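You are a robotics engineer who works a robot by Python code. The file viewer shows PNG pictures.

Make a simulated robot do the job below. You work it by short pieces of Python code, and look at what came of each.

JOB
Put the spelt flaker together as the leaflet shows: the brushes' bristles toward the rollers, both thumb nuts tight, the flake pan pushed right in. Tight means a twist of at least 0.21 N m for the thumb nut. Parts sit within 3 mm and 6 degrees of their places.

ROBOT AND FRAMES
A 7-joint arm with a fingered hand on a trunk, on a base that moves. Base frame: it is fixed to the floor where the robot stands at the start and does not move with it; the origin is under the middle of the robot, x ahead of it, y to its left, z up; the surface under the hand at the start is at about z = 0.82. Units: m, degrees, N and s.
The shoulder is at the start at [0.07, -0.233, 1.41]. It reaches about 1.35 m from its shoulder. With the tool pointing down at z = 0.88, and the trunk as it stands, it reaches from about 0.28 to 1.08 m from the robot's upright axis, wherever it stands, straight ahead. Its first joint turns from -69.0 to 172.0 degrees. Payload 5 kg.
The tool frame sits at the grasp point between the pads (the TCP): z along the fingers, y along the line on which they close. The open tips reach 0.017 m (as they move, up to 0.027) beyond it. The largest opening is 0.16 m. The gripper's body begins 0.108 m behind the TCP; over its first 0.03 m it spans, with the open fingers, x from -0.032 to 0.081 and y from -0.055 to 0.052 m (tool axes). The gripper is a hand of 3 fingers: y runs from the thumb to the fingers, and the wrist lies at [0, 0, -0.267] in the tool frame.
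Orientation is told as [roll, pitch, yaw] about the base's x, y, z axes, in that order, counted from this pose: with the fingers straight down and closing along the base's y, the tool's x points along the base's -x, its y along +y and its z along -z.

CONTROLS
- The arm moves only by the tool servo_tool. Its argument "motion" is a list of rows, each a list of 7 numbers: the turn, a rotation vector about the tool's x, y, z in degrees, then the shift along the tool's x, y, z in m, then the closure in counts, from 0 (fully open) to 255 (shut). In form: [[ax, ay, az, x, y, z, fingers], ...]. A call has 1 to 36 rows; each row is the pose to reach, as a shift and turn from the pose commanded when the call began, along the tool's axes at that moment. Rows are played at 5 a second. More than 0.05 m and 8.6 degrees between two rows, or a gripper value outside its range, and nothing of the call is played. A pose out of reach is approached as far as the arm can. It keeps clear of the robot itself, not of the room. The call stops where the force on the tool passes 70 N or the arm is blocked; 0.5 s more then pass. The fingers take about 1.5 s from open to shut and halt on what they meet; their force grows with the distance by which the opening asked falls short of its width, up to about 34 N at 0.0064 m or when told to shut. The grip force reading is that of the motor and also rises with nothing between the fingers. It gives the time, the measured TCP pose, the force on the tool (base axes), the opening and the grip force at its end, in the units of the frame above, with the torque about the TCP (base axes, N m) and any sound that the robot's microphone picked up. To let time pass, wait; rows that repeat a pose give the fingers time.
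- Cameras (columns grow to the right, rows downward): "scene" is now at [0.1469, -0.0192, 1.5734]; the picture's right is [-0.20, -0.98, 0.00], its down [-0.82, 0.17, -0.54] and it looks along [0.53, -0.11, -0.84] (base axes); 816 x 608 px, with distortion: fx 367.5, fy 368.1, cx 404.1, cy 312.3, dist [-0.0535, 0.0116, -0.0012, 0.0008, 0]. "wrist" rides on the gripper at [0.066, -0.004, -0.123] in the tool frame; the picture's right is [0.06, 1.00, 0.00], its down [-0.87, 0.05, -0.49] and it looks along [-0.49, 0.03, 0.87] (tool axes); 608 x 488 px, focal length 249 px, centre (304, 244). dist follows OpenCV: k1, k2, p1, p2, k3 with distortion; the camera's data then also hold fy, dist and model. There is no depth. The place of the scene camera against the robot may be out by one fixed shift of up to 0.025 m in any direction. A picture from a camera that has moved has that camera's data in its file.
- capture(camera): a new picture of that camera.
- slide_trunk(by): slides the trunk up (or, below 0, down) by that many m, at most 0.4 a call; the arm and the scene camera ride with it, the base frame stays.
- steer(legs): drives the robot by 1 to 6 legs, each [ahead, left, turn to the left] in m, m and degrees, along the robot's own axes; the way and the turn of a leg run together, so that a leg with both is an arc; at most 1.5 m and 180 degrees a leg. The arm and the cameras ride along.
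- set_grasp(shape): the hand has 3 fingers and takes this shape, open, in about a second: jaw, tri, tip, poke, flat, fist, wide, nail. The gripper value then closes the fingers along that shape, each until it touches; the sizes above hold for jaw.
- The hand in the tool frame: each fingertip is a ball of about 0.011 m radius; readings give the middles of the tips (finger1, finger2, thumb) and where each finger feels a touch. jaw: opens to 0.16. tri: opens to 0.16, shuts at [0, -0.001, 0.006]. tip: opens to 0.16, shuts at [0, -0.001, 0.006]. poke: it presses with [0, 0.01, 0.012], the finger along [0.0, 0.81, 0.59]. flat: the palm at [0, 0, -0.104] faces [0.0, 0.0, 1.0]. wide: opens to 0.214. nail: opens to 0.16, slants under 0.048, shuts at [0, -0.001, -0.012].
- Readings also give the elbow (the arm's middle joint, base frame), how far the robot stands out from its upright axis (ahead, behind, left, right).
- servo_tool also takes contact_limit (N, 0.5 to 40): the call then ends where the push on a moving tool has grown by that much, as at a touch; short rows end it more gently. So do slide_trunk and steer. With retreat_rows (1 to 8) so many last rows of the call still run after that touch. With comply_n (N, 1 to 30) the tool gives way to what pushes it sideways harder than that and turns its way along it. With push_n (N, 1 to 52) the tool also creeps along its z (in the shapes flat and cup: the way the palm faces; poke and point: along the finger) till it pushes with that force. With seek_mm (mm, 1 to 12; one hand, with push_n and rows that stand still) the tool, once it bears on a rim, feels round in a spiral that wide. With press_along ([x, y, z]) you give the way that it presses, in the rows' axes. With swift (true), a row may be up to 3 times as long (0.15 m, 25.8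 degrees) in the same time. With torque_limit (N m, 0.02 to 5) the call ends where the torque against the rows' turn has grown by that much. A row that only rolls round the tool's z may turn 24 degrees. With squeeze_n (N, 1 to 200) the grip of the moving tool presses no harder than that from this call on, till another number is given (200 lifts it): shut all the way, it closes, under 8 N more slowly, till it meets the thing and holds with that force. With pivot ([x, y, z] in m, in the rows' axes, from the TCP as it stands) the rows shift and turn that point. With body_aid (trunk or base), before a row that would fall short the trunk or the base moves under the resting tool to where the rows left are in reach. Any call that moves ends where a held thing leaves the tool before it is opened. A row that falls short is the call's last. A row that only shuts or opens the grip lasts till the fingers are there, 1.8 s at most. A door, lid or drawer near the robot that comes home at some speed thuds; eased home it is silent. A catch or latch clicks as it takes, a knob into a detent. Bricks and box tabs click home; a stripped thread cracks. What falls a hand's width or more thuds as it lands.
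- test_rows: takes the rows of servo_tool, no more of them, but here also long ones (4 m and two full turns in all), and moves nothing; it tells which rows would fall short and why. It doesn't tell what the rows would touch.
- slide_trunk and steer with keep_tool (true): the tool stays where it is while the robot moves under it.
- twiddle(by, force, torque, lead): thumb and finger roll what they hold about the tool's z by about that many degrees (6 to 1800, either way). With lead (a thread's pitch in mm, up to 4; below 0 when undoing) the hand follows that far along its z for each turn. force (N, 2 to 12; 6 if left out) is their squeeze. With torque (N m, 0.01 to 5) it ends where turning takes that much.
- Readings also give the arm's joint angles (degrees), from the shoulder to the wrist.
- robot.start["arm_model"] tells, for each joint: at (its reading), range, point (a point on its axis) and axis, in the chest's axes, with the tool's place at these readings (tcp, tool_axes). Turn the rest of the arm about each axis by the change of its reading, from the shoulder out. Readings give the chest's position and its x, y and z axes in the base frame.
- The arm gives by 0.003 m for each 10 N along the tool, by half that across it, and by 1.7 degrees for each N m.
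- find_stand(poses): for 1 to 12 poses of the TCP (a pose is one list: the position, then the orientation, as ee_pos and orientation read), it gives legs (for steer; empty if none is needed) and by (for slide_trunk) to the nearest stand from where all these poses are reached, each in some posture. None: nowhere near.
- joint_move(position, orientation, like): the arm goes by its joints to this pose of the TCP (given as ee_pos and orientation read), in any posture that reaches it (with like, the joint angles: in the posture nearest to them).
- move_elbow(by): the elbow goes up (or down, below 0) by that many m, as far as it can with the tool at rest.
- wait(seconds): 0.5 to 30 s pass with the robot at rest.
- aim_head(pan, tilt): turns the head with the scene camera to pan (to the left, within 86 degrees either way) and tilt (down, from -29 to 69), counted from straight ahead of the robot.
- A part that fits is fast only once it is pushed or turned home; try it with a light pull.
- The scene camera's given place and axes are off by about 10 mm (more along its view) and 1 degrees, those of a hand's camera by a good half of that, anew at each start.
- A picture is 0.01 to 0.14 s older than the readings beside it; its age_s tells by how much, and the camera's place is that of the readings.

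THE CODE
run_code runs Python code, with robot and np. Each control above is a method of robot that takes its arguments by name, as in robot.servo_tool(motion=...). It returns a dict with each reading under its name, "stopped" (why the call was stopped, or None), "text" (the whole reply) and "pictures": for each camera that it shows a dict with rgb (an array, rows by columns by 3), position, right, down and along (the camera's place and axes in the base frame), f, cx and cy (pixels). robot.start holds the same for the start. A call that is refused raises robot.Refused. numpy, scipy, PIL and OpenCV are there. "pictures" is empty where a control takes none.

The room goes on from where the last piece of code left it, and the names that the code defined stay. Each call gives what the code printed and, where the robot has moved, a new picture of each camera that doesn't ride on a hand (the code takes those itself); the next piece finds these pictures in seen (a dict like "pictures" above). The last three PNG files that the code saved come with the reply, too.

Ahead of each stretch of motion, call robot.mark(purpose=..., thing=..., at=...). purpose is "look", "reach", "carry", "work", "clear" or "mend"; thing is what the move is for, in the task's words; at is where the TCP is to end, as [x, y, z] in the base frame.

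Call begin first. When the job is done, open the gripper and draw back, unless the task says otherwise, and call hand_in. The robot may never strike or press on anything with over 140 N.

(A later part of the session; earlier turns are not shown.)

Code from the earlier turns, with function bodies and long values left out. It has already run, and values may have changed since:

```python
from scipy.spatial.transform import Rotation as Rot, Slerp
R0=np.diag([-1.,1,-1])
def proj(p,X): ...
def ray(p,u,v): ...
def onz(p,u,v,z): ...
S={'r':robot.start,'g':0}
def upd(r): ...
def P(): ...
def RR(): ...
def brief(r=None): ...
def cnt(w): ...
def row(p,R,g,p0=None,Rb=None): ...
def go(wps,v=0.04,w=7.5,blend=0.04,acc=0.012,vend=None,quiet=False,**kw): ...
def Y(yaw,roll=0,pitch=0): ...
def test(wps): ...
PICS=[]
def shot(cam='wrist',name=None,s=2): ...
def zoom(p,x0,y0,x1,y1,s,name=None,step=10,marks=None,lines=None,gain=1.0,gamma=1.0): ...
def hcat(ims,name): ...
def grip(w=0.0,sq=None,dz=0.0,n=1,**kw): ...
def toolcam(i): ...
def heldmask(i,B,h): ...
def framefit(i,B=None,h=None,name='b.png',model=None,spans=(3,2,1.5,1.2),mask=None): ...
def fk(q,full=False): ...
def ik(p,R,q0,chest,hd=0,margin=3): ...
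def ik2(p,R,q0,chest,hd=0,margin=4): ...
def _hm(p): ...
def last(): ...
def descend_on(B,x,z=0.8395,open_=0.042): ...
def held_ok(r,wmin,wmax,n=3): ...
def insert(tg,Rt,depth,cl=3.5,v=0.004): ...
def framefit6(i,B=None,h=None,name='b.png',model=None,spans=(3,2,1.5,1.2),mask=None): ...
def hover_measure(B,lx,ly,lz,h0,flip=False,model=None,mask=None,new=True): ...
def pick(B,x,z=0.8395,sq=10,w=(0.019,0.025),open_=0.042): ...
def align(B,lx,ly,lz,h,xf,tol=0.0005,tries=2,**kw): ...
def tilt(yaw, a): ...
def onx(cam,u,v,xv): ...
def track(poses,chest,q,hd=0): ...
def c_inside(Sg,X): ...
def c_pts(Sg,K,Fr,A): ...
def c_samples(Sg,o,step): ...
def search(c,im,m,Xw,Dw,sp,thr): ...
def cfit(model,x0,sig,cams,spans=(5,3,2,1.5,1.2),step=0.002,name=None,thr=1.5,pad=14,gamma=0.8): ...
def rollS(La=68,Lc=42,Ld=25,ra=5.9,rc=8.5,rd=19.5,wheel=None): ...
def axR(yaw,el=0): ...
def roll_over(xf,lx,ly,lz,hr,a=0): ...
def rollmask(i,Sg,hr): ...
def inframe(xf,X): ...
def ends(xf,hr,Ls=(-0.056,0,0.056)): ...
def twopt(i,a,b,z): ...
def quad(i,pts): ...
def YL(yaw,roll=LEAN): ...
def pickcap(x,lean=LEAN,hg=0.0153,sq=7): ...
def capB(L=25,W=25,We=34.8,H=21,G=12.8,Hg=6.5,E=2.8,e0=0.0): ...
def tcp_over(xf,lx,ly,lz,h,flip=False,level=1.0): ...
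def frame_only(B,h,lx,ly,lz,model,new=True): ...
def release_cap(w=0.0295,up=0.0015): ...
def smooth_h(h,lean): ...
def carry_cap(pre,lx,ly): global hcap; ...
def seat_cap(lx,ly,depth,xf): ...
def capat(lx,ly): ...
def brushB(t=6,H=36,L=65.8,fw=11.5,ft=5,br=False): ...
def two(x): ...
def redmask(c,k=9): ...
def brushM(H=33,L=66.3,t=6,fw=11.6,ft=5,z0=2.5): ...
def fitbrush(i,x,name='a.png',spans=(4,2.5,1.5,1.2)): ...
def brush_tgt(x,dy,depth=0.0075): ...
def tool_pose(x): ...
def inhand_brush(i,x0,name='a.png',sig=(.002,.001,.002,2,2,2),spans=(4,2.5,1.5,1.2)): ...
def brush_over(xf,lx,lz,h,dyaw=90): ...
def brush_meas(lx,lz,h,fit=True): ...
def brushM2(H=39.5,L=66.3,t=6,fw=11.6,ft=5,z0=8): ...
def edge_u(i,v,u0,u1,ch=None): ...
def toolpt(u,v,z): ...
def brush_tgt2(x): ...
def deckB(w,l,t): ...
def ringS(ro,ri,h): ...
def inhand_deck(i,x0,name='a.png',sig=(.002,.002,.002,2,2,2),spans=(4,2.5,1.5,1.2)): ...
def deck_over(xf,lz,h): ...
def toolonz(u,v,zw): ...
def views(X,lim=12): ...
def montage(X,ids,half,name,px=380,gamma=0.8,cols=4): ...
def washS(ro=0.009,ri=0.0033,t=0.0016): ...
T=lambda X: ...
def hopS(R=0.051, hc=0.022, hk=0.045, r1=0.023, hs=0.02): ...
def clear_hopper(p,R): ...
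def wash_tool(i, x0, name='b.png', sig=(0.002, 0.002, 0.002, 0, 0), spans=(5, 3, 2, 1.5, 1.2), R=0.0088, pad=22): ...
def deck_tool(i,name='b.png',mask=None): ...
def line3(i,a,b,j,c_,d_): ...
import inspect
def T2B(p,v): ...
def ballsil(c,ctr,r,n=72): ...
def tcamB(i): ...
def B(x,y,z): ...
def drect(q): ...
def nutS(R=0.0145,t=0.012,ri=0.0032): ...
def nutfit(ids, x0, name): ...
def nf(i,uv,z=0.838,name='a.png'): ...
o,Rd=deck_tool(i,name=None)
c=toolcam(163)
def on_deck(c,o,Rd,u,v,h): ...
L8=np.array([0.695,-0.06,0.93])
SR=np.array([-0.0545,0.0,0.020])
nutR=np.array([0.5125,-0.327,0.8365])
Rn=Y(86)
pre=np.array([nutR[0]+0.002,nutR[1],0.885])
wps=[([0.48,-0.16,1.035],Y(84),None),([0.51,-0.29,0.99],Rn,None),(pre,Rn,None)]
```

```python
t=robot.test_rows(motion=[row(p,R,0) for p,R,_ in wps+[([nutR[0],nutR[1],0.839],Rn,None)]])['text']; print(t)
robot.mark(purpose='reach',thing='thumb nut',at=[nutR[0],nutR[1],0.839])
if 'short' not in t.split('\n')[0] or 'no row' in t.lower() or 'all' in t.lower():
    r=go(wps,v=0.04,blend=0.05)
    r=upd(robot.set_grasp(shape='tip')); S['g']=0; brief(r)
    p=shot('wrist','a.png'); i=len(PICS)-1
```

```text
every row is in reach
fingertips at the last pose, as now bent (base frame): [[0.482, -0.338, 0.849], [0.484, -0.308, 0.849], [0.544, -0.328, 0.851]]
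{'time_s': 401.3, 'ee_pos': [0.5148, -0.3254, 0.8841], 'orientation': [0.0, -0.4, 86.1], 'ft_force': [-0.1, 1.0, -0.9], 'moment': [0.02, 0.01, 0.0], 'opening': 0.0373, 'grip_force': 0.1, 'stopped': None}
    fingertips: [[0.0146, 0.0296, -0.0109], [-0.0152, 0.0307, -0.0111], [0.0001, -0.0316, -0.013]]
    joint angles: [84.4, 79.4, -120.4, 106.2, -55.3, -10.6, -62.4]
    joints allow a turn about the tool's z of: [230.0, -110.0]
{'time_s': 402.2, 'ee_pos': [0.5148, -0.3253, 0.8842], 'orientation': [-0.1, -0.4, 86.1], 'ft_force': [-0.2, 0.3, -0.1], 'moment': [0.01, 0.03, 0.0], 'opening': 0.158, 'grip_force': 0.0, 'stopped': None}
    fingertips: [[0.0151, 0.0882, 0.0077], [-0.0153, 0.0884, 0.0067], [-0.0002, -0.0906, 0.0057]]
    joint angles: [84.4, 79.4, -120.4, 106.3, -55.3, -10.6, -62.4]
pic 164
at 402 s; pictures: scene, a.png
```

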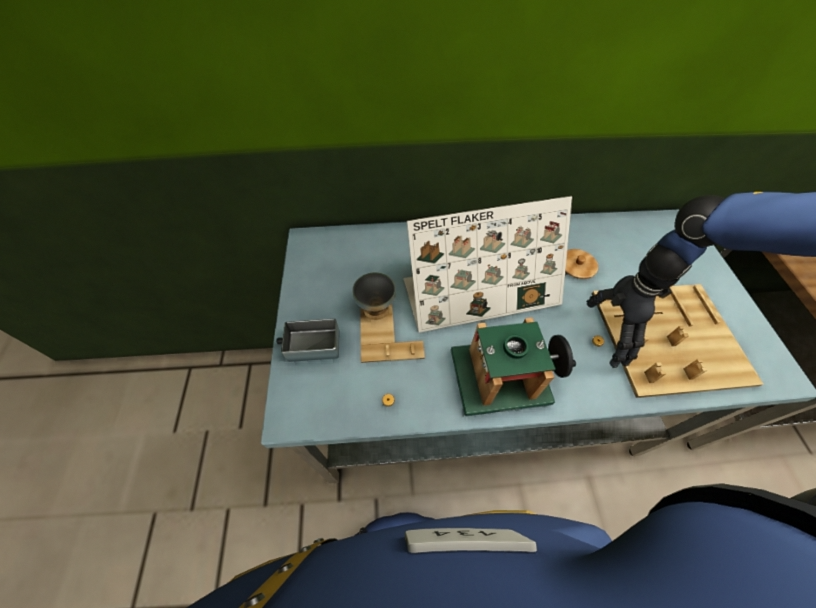

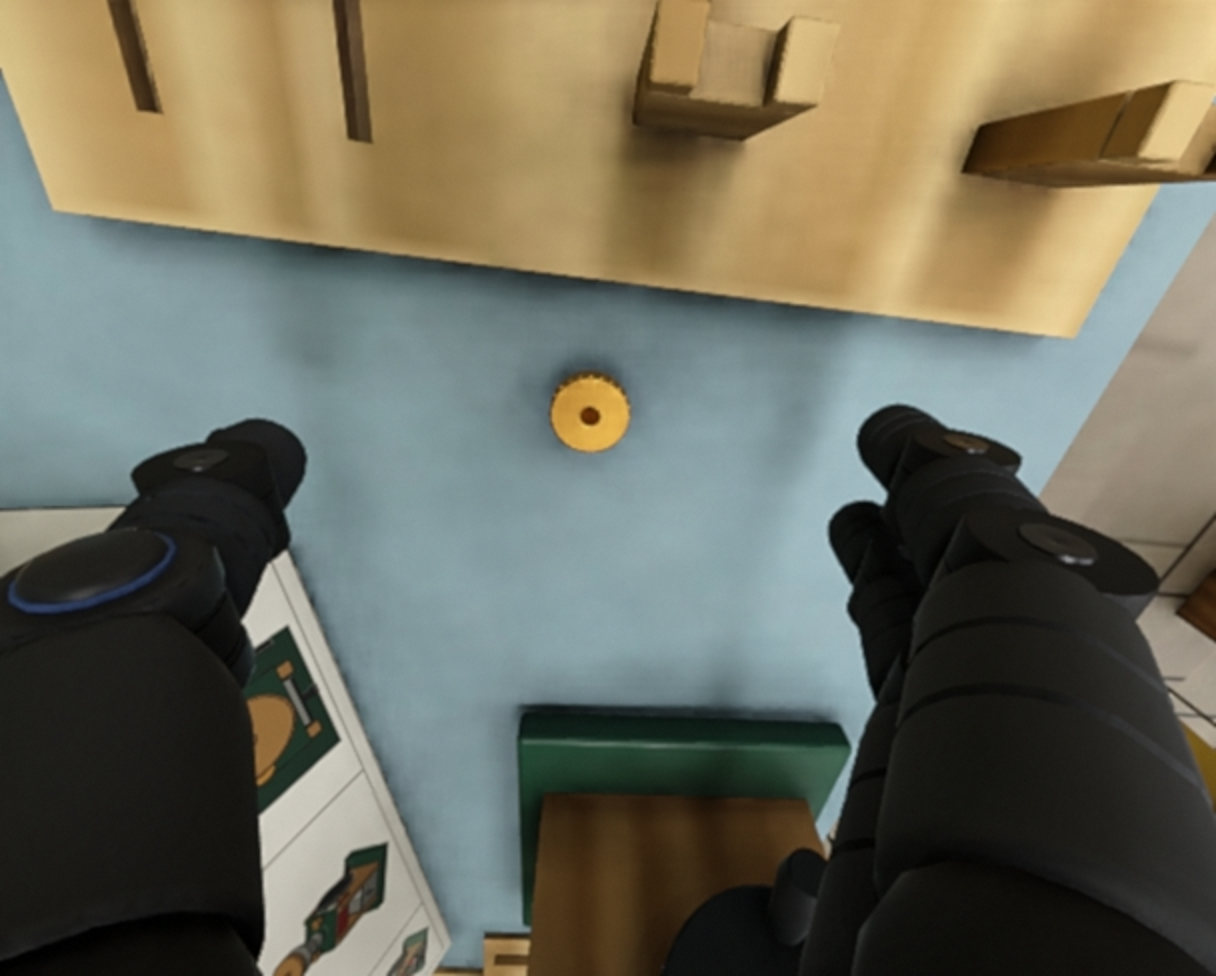

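```python
def nut_tool(i,x0,name='b.png',sig=(.003,.003,.002),R=0.0137,t=0.0095,spans=(5,3,2,1.5,1.2)):
    return cfit(lambda x:(nutS(R,t),x[:3],R0),x0,sig,[toolcam(i)],name=name,spans=spans,step=0.0012,pad=22)
p=PICS[164]; v0=onz(toolcam(164),295,207.5,0.8842-0.8365); print(v0)
x=nut_tool(164,v0,sig=(.003,.003,.001)); nb=p['tp']+p['tR']@x; print(nb)
tg=np.array([nb[0],nb[1],0.8395])-Rn@np.array([0,0.002,0])
r=go([(tg+[0,0,0.030],Rn,cnt(0.075)),(tg+[0,0,0.014],Rn,cnt(0.040)),(tg+[0,0,0.006],Rn,cnt(0.037))],v=0.008,blend=0.004,acc=0.005,vend=0.003)
p=shot('wrist','a.png'); i=len(PICS)-1
x=nut_tool(i,p['tR'].T@(nb-p['tp']),name='c.png')
```

```text
[0.0024 0.0017 0.0477]
cfit [0.0015 0.0018 0.049 ] n [(143, 151)] med 0.15
[ 0.513  -0.3263  0.8352]
{'time_s': 404.1, 'ee_pos': [0.515, -0.3267, 0.8453], 'orientation': [0.1, 0.1, 86.1], 'ft_force': [-0.1, 0.4, 0.0], 'moment': [0.03, -0.02, -0.01], 'opening': 0.0697, 'grip_force': 0.1, 'stopped': None}
    fingertips: [[0.0155, 0.0401, 0.0068], [-0.0149, 0.0392, 0.0063], [-0.0004, -0.0535, 0.0046]]
    joint angles: [80.5, 76.9, -121.0, 103.4, -51.1, -11.2, -62.9]
    joints allow a turn about the tool's z of: [230.0, -110.0]
pic 165
cfit [0.0008 0.0024 0.009 ] n [(144, 152)] med 0.19
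at 404 s; pictures: scene, b.png, a.png, c.png
```

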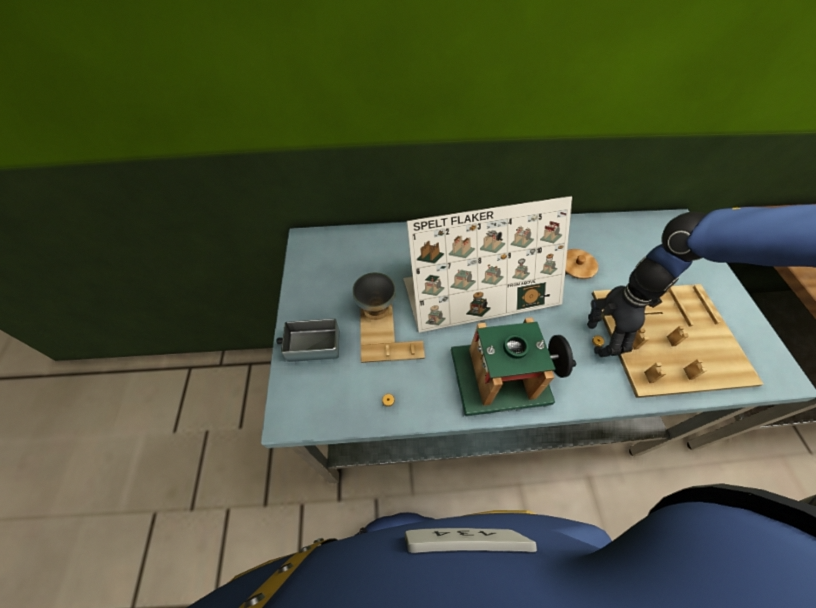

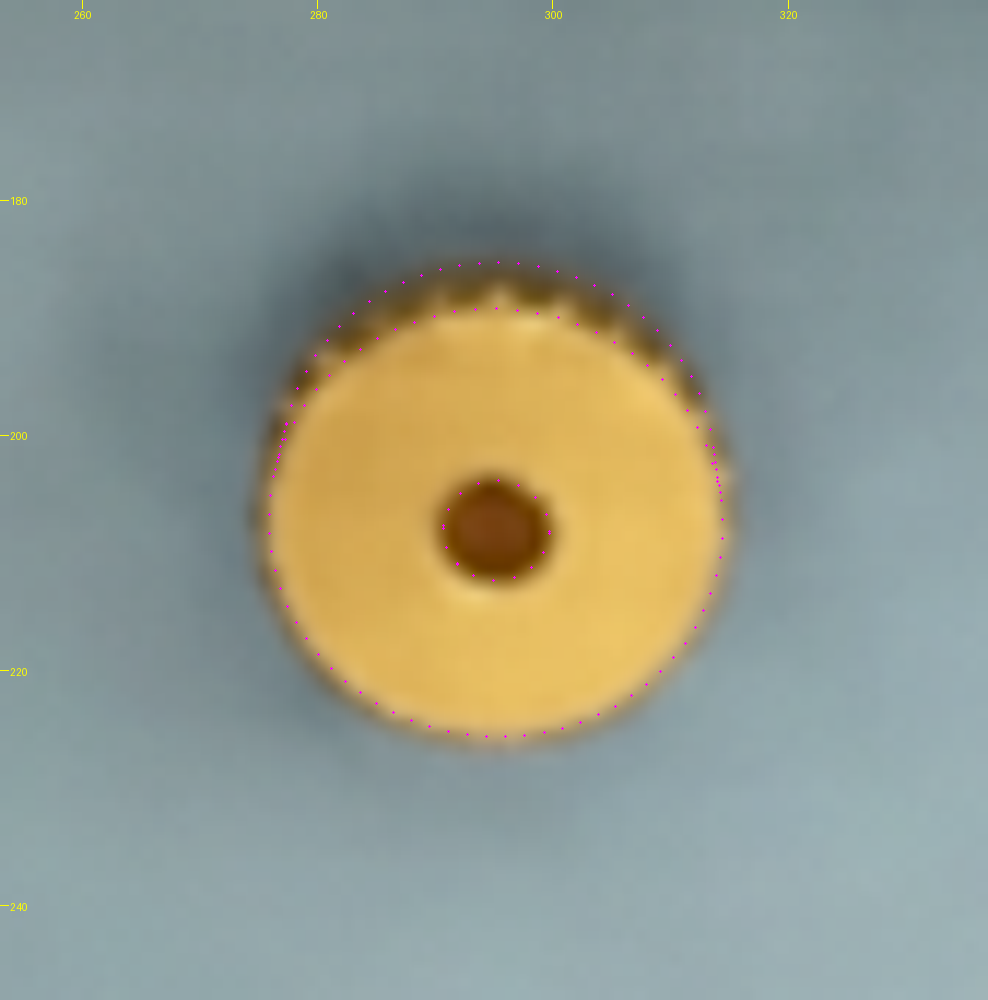

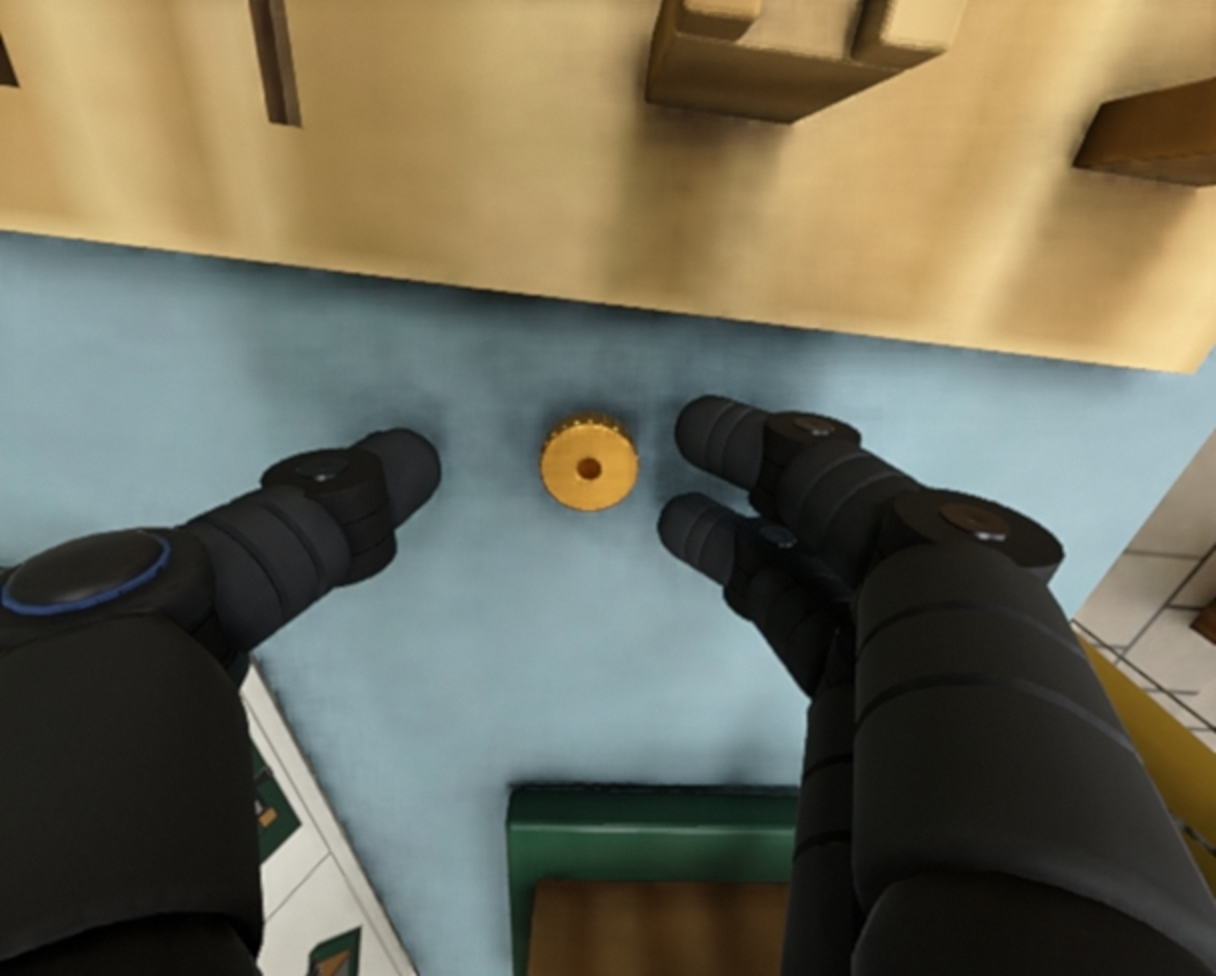

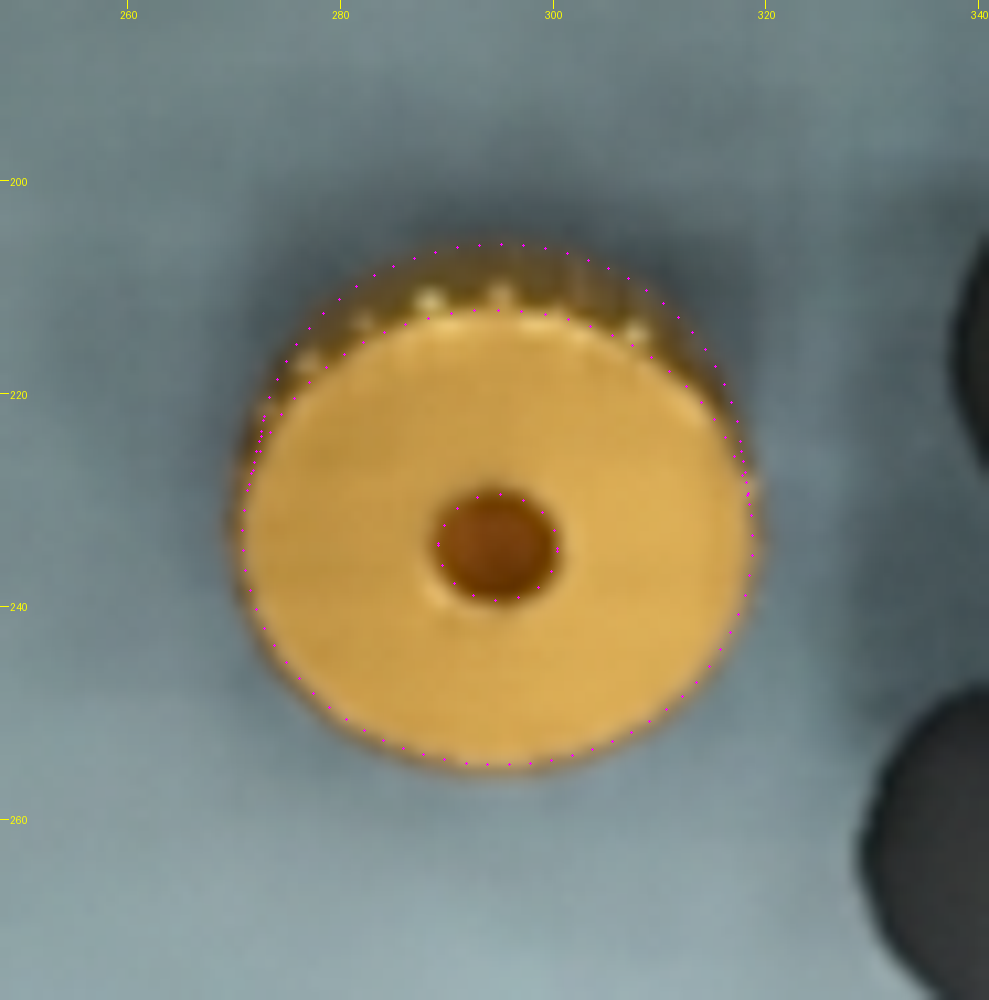

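```python
g=S['g']
r=upd(robot.servo_tool(motion=[[0,0,0,0.0003,0.0002,0.003,g],[0,0,0,0.0006,0.0003,0.0052,g],[0,0,0,0.0007,0.0003,0.0058,g]],squeeze_n=9,contact_limit=4)); brief(r)
r=grip(0,9,n=2)
p=shot('wrist','a.png'); i=len(PICS)-1
x=nut_tool(i,[0,0.002,0.003],name='c.png')
```

```text
{'time_s': 405.5, 'ee_pos': [0.514, -0.3282, 0.8392], 'orientation': [0.1, 0.1, 86.1], 'ft_force': [1.0, -0.5, 0.1], 'moment': [0.02, 0.0, -0.01], 'opening': 0.037, 'grip_force': 0.1, 'stopped': None}
    fingertips: [[0.0149, 0.0289, 0.0064], [-0.0147, 0.0282, 0.0056], [0.0001, -0.0295, 0.0046]]
    touch: [-, -, [-0.0049, -0.0341, 0.0183]]
    joint angles: [79.9, 76.5, -121.1, 102.8, -50.4, -11.1, -63.2]
    joints allow a turn about the tool's z of: [230.0, -110.0]
{'time_s': 407.0, 'ee_pos': [0.514, -0.3282, 0.8392], 'orientation': [0.1, 0.1, 86.1], 'ft_force': [0.4, -0.2, 0.7], 'moment': [0.01, -0.02, 0.04], 'opening': 0.0188, 'grip_force': 8.9, 'stopped': None}
    mean force: [0.05, 0.18, 0.59]
    fingertips: [[0.0158, 0.0189, 0.006], [-0.0149, 0.0211, 0.0061], [0.0002, -0.0185, 0.0043]]
    touch: [[0.0101, 0.0148, 0.0057], [-0.0095, 0.0135, 0.0055], [-0.0003, -0.0099, 0.0052]]
    joint angles: [79.9, 76.5, -121.1, 102.8, -50.4, -11.1, -63.2]
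    joints allow a turn about the tool's z of: [230.0, -110.0]
pic 166
cfit [0.0006 0.0033 0.0009] n [(106, 110)] med 0.19
at 407 s; pictures: scene, a.png, c.png
```

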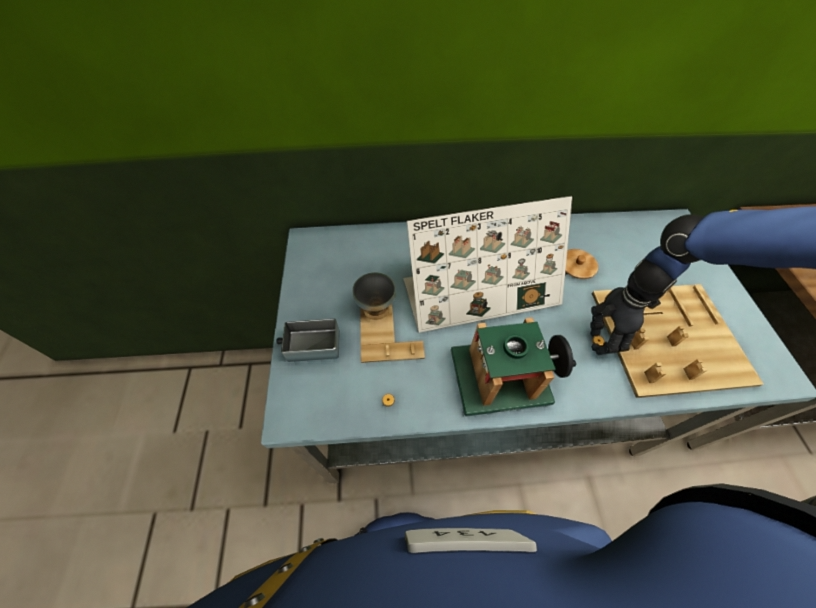

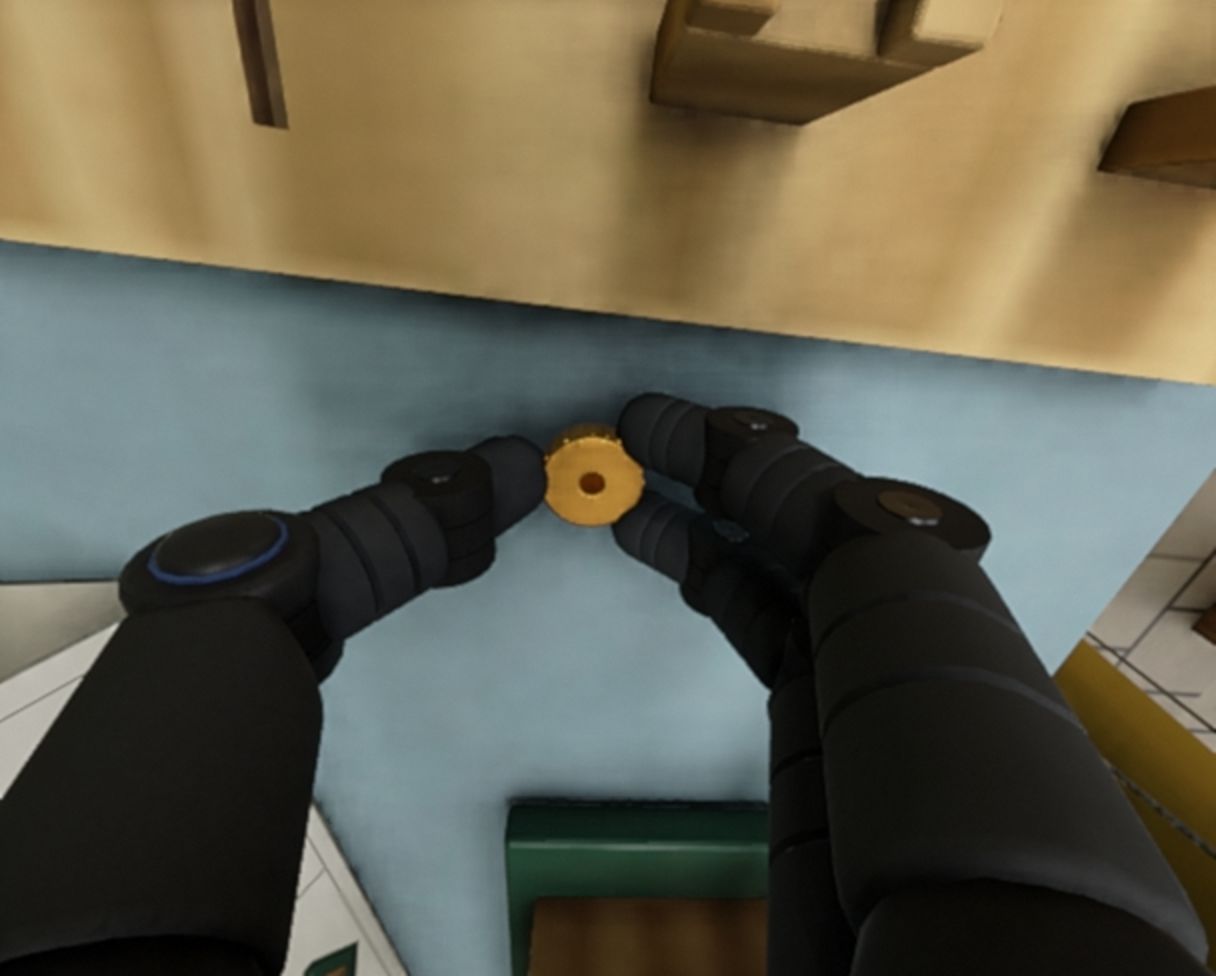

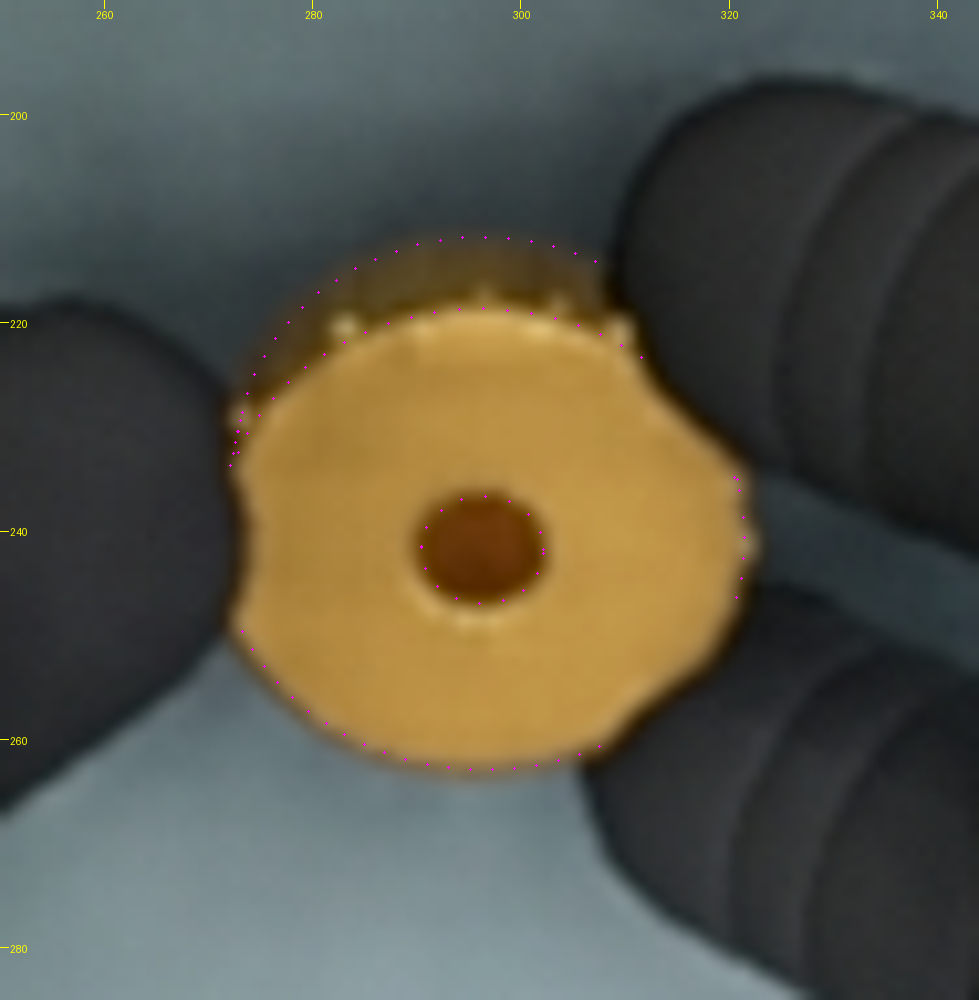

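```python
p=PICS[163]; o,Rd=deck_tool(163,name=None); studR3=p['tp']+p['tR']@(o+Rd@SR); print(studR3)
studR3[2]=0.9968
hN=np.array([0.0003,0.0033,0.018])
tg=studR3+[0,0,0.012]-Rn@hN; print(tg)
robot.mark(purpose='carry',thing='thumb nut',at=list(tg-[0,0,0.012]))
r=go([(P()+[0,0,0.05],Rn,None),([0.50,-0.27,1.01],Rn,None),([0.475,-0.14,1.045],Rn,None),(tg+[0,0,0.008],Rn,None),(tg,Rn,None)],v=0.03,blend=0.03,acc=0.006,vend=0.003)
p=shot('wrist','a.png'); i=len(PICS)-1
xn=cfit(lambda x:(nutS(0.0137,0.0095),x[:3],Rot.from_rotvec([x[3],x[4],0],degrees=True).as_matrix()@R0),[0.0003,0.0033,0.0015,0,0],(.002,.002,.002,3,3),[toolcam(i)],name='c.png',step=0.0012,pad=22)
o,Rd=deck_tool(i); print(np.round((o+Rd@SR)*1000,1))
```

```text
fit [-0.0617  0.0034  0.044  -0.3828 -0.7397 -0.1944] n [(166, 175)] med 0.22
[ 0.4695 -0.0947  0.9972]
[ 0.4728 -0.0946  1.0268]
{'time_s': 411.4, 'ee_pos': [0.4738, -0.0942, 1.0262], 'orientation': [0.1, 0.2, 86.1], 'ft_force': [-0.6, -0.4, -0.1], 'moment': [0.02, -0.02, -0.03], 'opening': 0.0181, 'grip_force': 8.9, 'stopped': None}
    fingertips: [[0.0158, 0.0189, 0.006], [-0.0149, 0.0211, 0.0061], [0.0002, -0.0185, 0.0043]]
    touch: [[0.0101, 0.014, 0.0064], [-0.01, 0.0146, 0.006], [-0.0005, -0.0102, 0.005]]
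    joint angles: [92.6, 69.8, -114.7, 134.1, -73.4, -14.9, -24.2]
    joints allow a turn about the tool's z of: [190.0, -140.0]
pic 167
cfit [ 0.0006  0.0032  0.001   2.6019 -0.1318] n [(91, 95)] med 0.18
fit [-0.055   0.0034  0.0489 -0.082  -0.8265 -0.2548] n [(143, 157)] med 0.16
[-0.2  3.6 29.9]
at 411 s; pictures: scene, a.png, c.png, b.png
```

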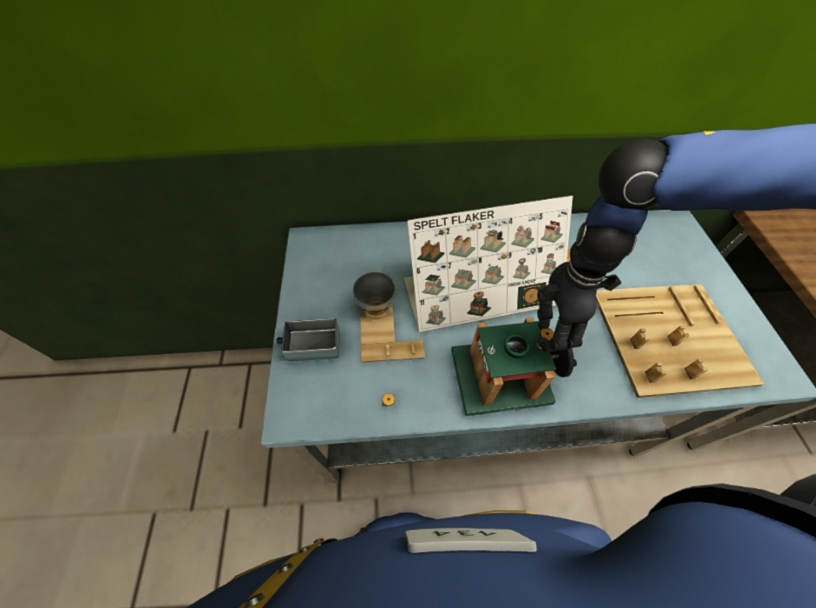

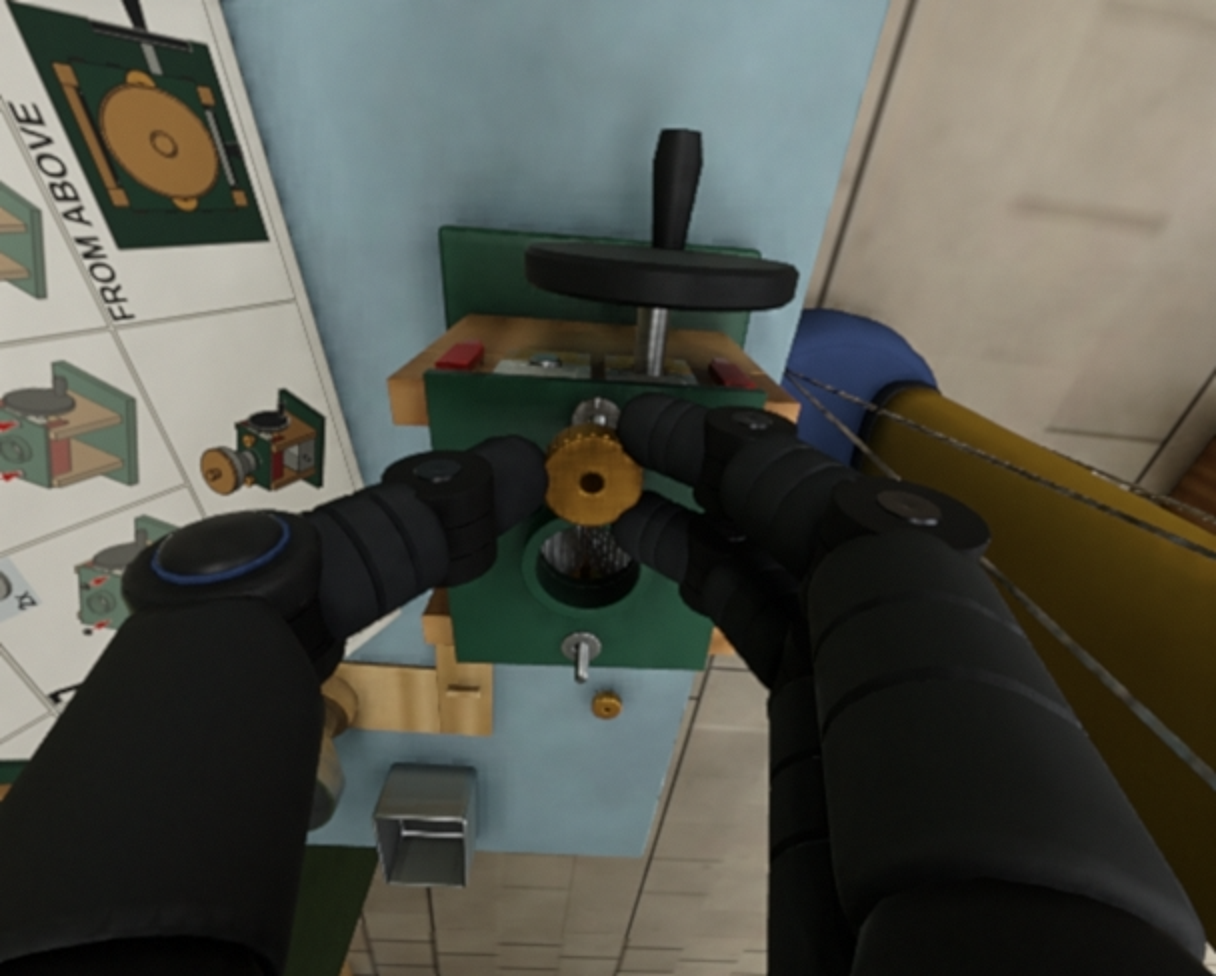

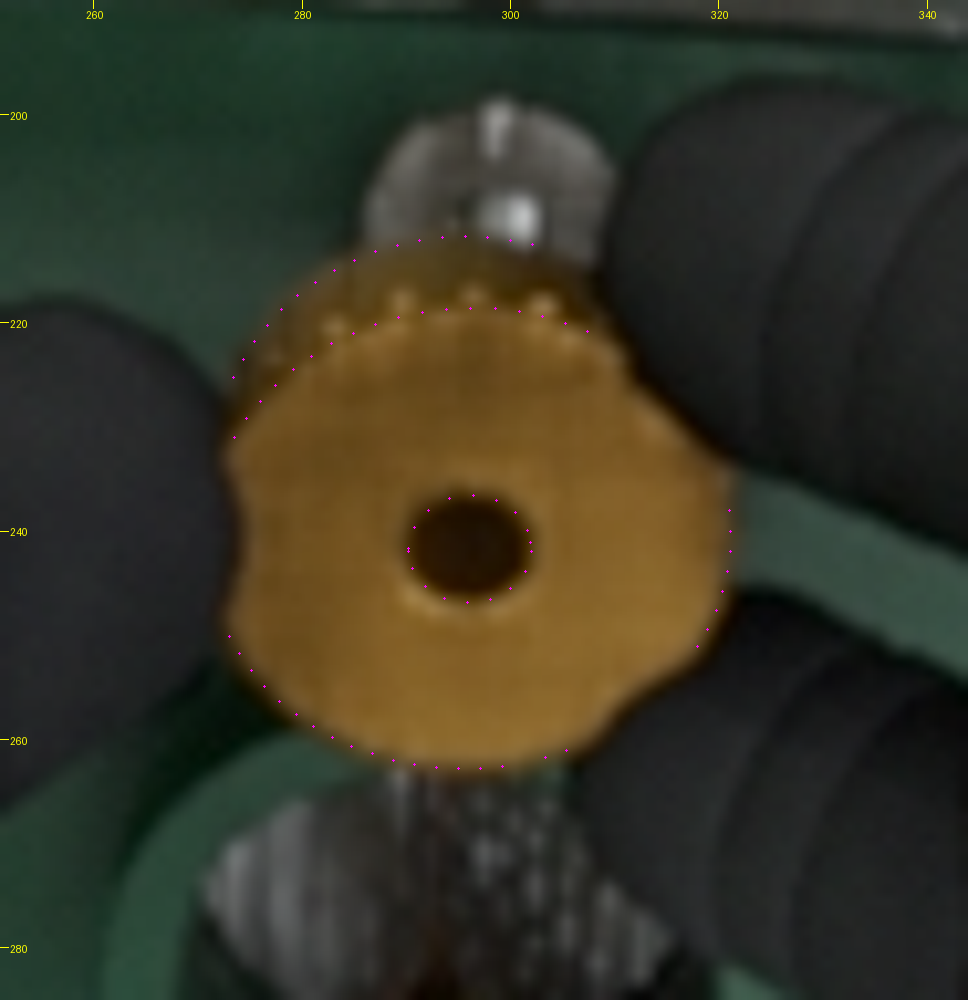

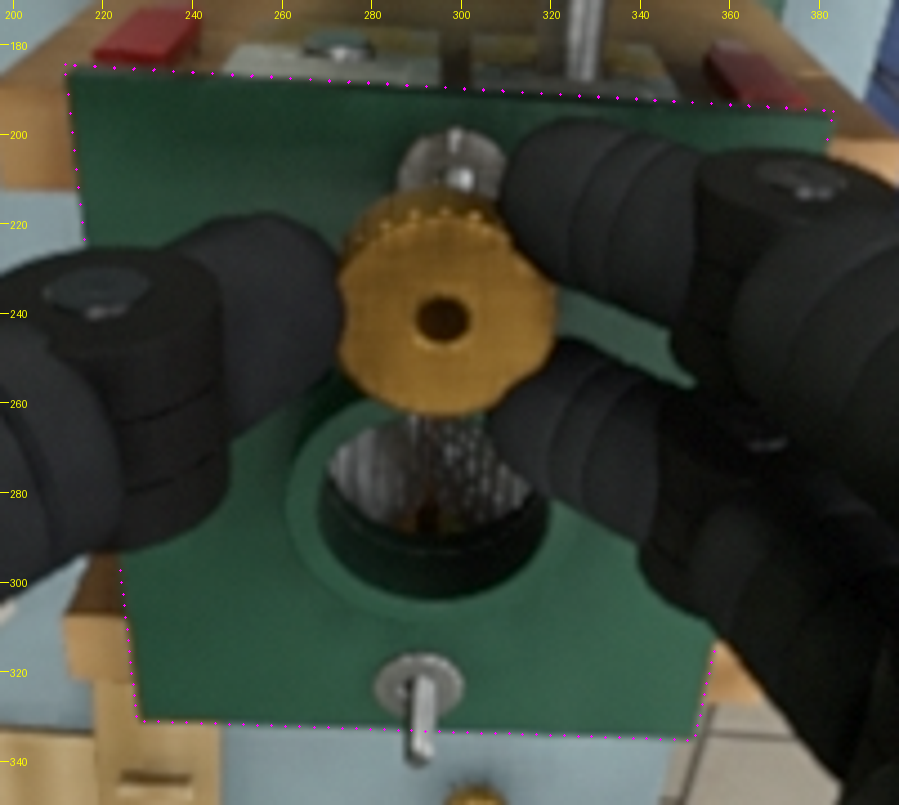

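```python
dn=RR().T@np.array([0,0,-1.]); sh=np.array([-0.0003,0.0004,0])
r=upd(robot.servo_tool(motion=[[0,0,0,*(sh+dn*d),255] for d in (0.003,0.007,0.010,0.012,0.0135,0.015,0.017,0.019,0.022,0.025,0.028)],contact_limit=2.5)); brief(r)
p=shot('wrist'); i=len(PICS)-1
xn=cfit(lambda x:(nutS(0.0137,0.0095),x[:3],Rot.from_rotvec([x[3],x[4],0],degrees=True).as_matrix()@R0),[0.0003,0.0033,0.0015,0,0],(.002,.002,.002,3,3),[toolcam(i)],name='c.png',step=0.0012,pad=22)
o,Rd=deck_tool(i); print(np.round((o+Rd@SR)*1000,1))
```

```text
{'time_s': 413.3, 'ee_pos': [0.4734, -0.0937, 1.0134], 'orientation': [0.2, 0.1, 86.1], 'ft_force': [-0.7, 0.6, 0.8], 'moment': [0.01, 0.03, 0.0], 'opening': 0.0189, 'grip_force': 8.7, 'stopped': "stopped in row 7: the force on the tool changed by as much as was asked; the commanded pose now lies on the row's line, as far along as the tool got"}
    fingertips: [[0.0151, 0.0194, 0.0045], [-0.0148, 0.0196, 0.0055], [0.0005, -0.0198, 0.0049]]
    touch: [[0.0098, 0.0127, 0.0064], [-0.0102, 0.013, 0.0064], [0.0004, -0.0106, 0.0049]]
    joint angles: [91.1, 69.5, -114.9, 133.3, -72.3, -16.0, -25.0]
    joints allow a turn about the tool's z of: [190.0, -140.0]
    stopped in row 7: the force on the tool changed by as much as was asked; the commanded pose now lies on the row's line, as far along as the tool got
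pic 168
cfit [ 0.0014  0.0023 -0.0011 -0.9043 -0.0315] n [(95, 99)] med 0.23
fit [-0.0548  0.0029  0.0364 -0.2178 -1.0492 -0.3566] n [(133, 147)] med 0.13
[ 0.   3.  17.5]
at 413 s; pictures: scene, c.png, b.png
```

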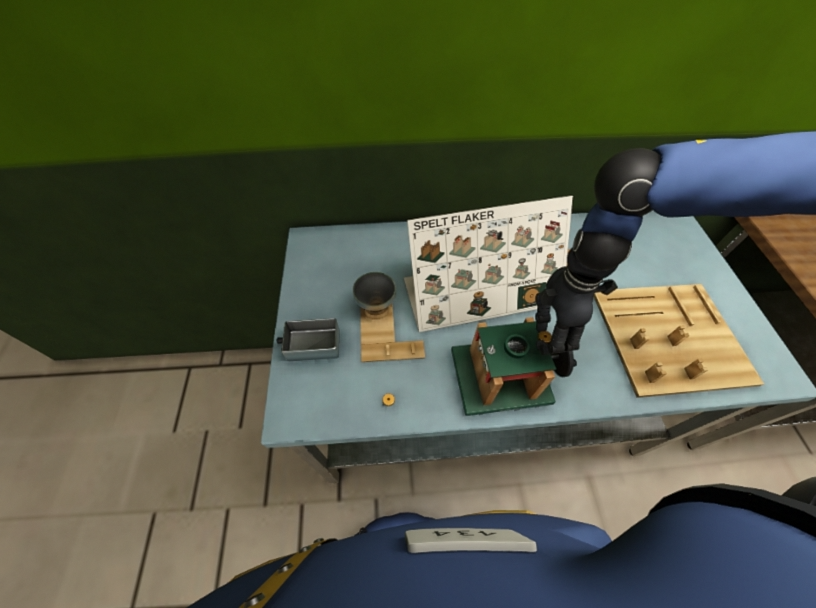

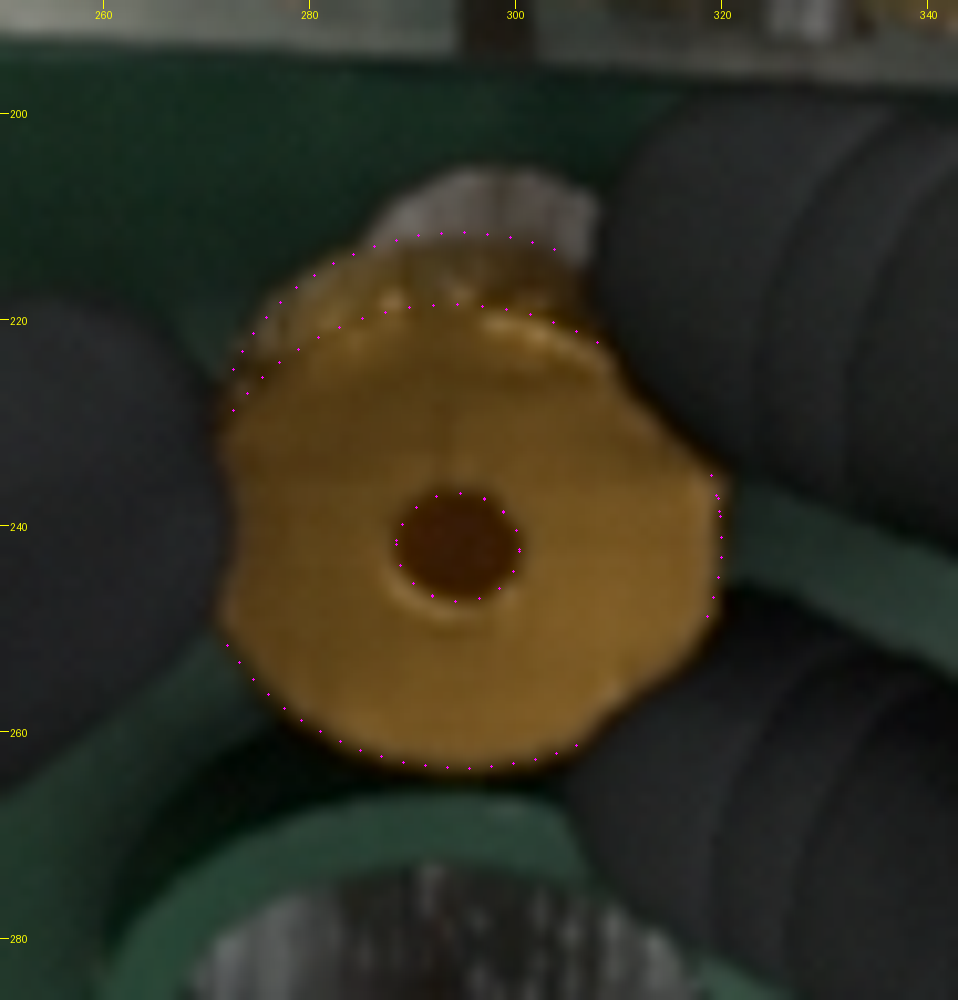

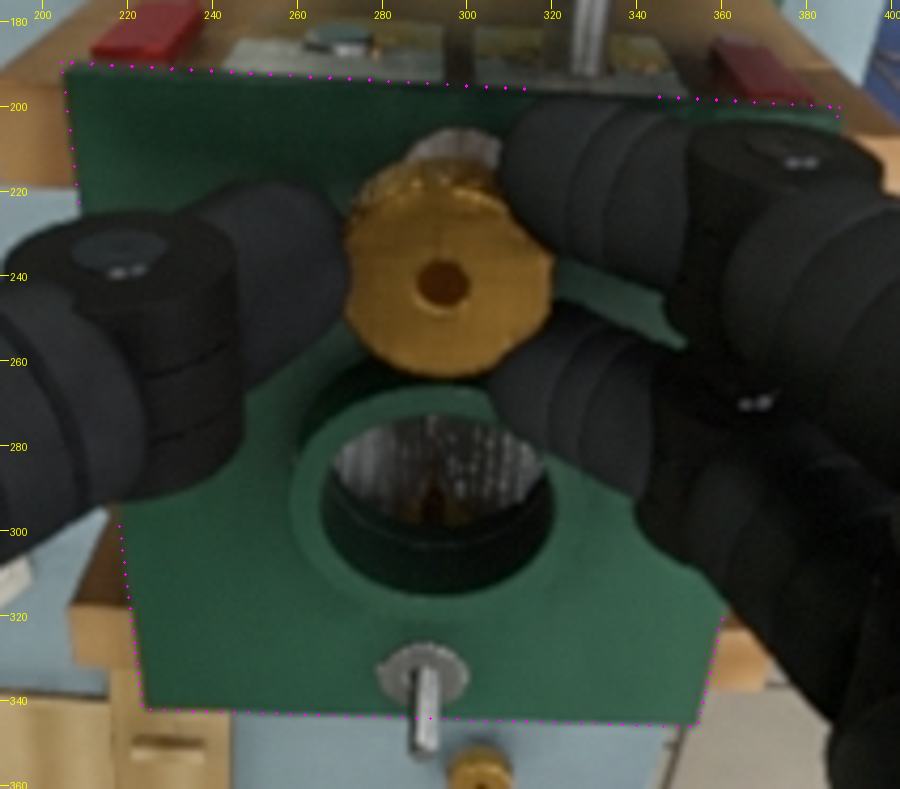

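```python
robot.mark(purpose='work',thing='thumb nut',at=list(P()))
z0=P()[2]
rows=[[0,0,0,0,0.0005,0,255]]*2+[[0,0,a,0,0.0005,0,255] for a in (6,18,36,56,76,96,116,136,154,168,175)]
try:
    r=upd(robot.servo_tool(motion=rows,push_n=4,pivot=[0,0.0025,0],torque_limit=0.15))
except robot.Refused as e:
    print('refused',e)
brief(r); print(r['text'].split('\n')[0])
p=shot('wrist','a.png'); i=len(PICS)-1
```

```text
{'time_s': 416.9, 'ee_pos': [0.4673, -0.0922, 1.0022], 'orientation': [-0.2, -0.4, -89.6], 'ft_force': [-4.3, -1.0, -0.4], 'moment': [0.04, 0.05, 0.0], 'opening': 0.0167, 'grip_force': 9.3, 'stopped': None}
    fingertips: [[0.0149, 0.0188, 0.006], [-0.0149, 0.0193, 0.0061], [0.0005, -0.0198, 0.0049]]
    touch: [[0.0105, 0.0117, 0.0057], [-0.0097, 0.0131, 0.0059], [0.0, -0.0104, 0.0053]]
    joint angles: [80.4, 70.5, -103.9, 133.1, -75.6, -18.2, 150.1]
    joints allow a turn about the tool's z of: [20.0, -320.0]
time_s: 416.9
pic 169
at 417 s; pictures: scene, a.png
```

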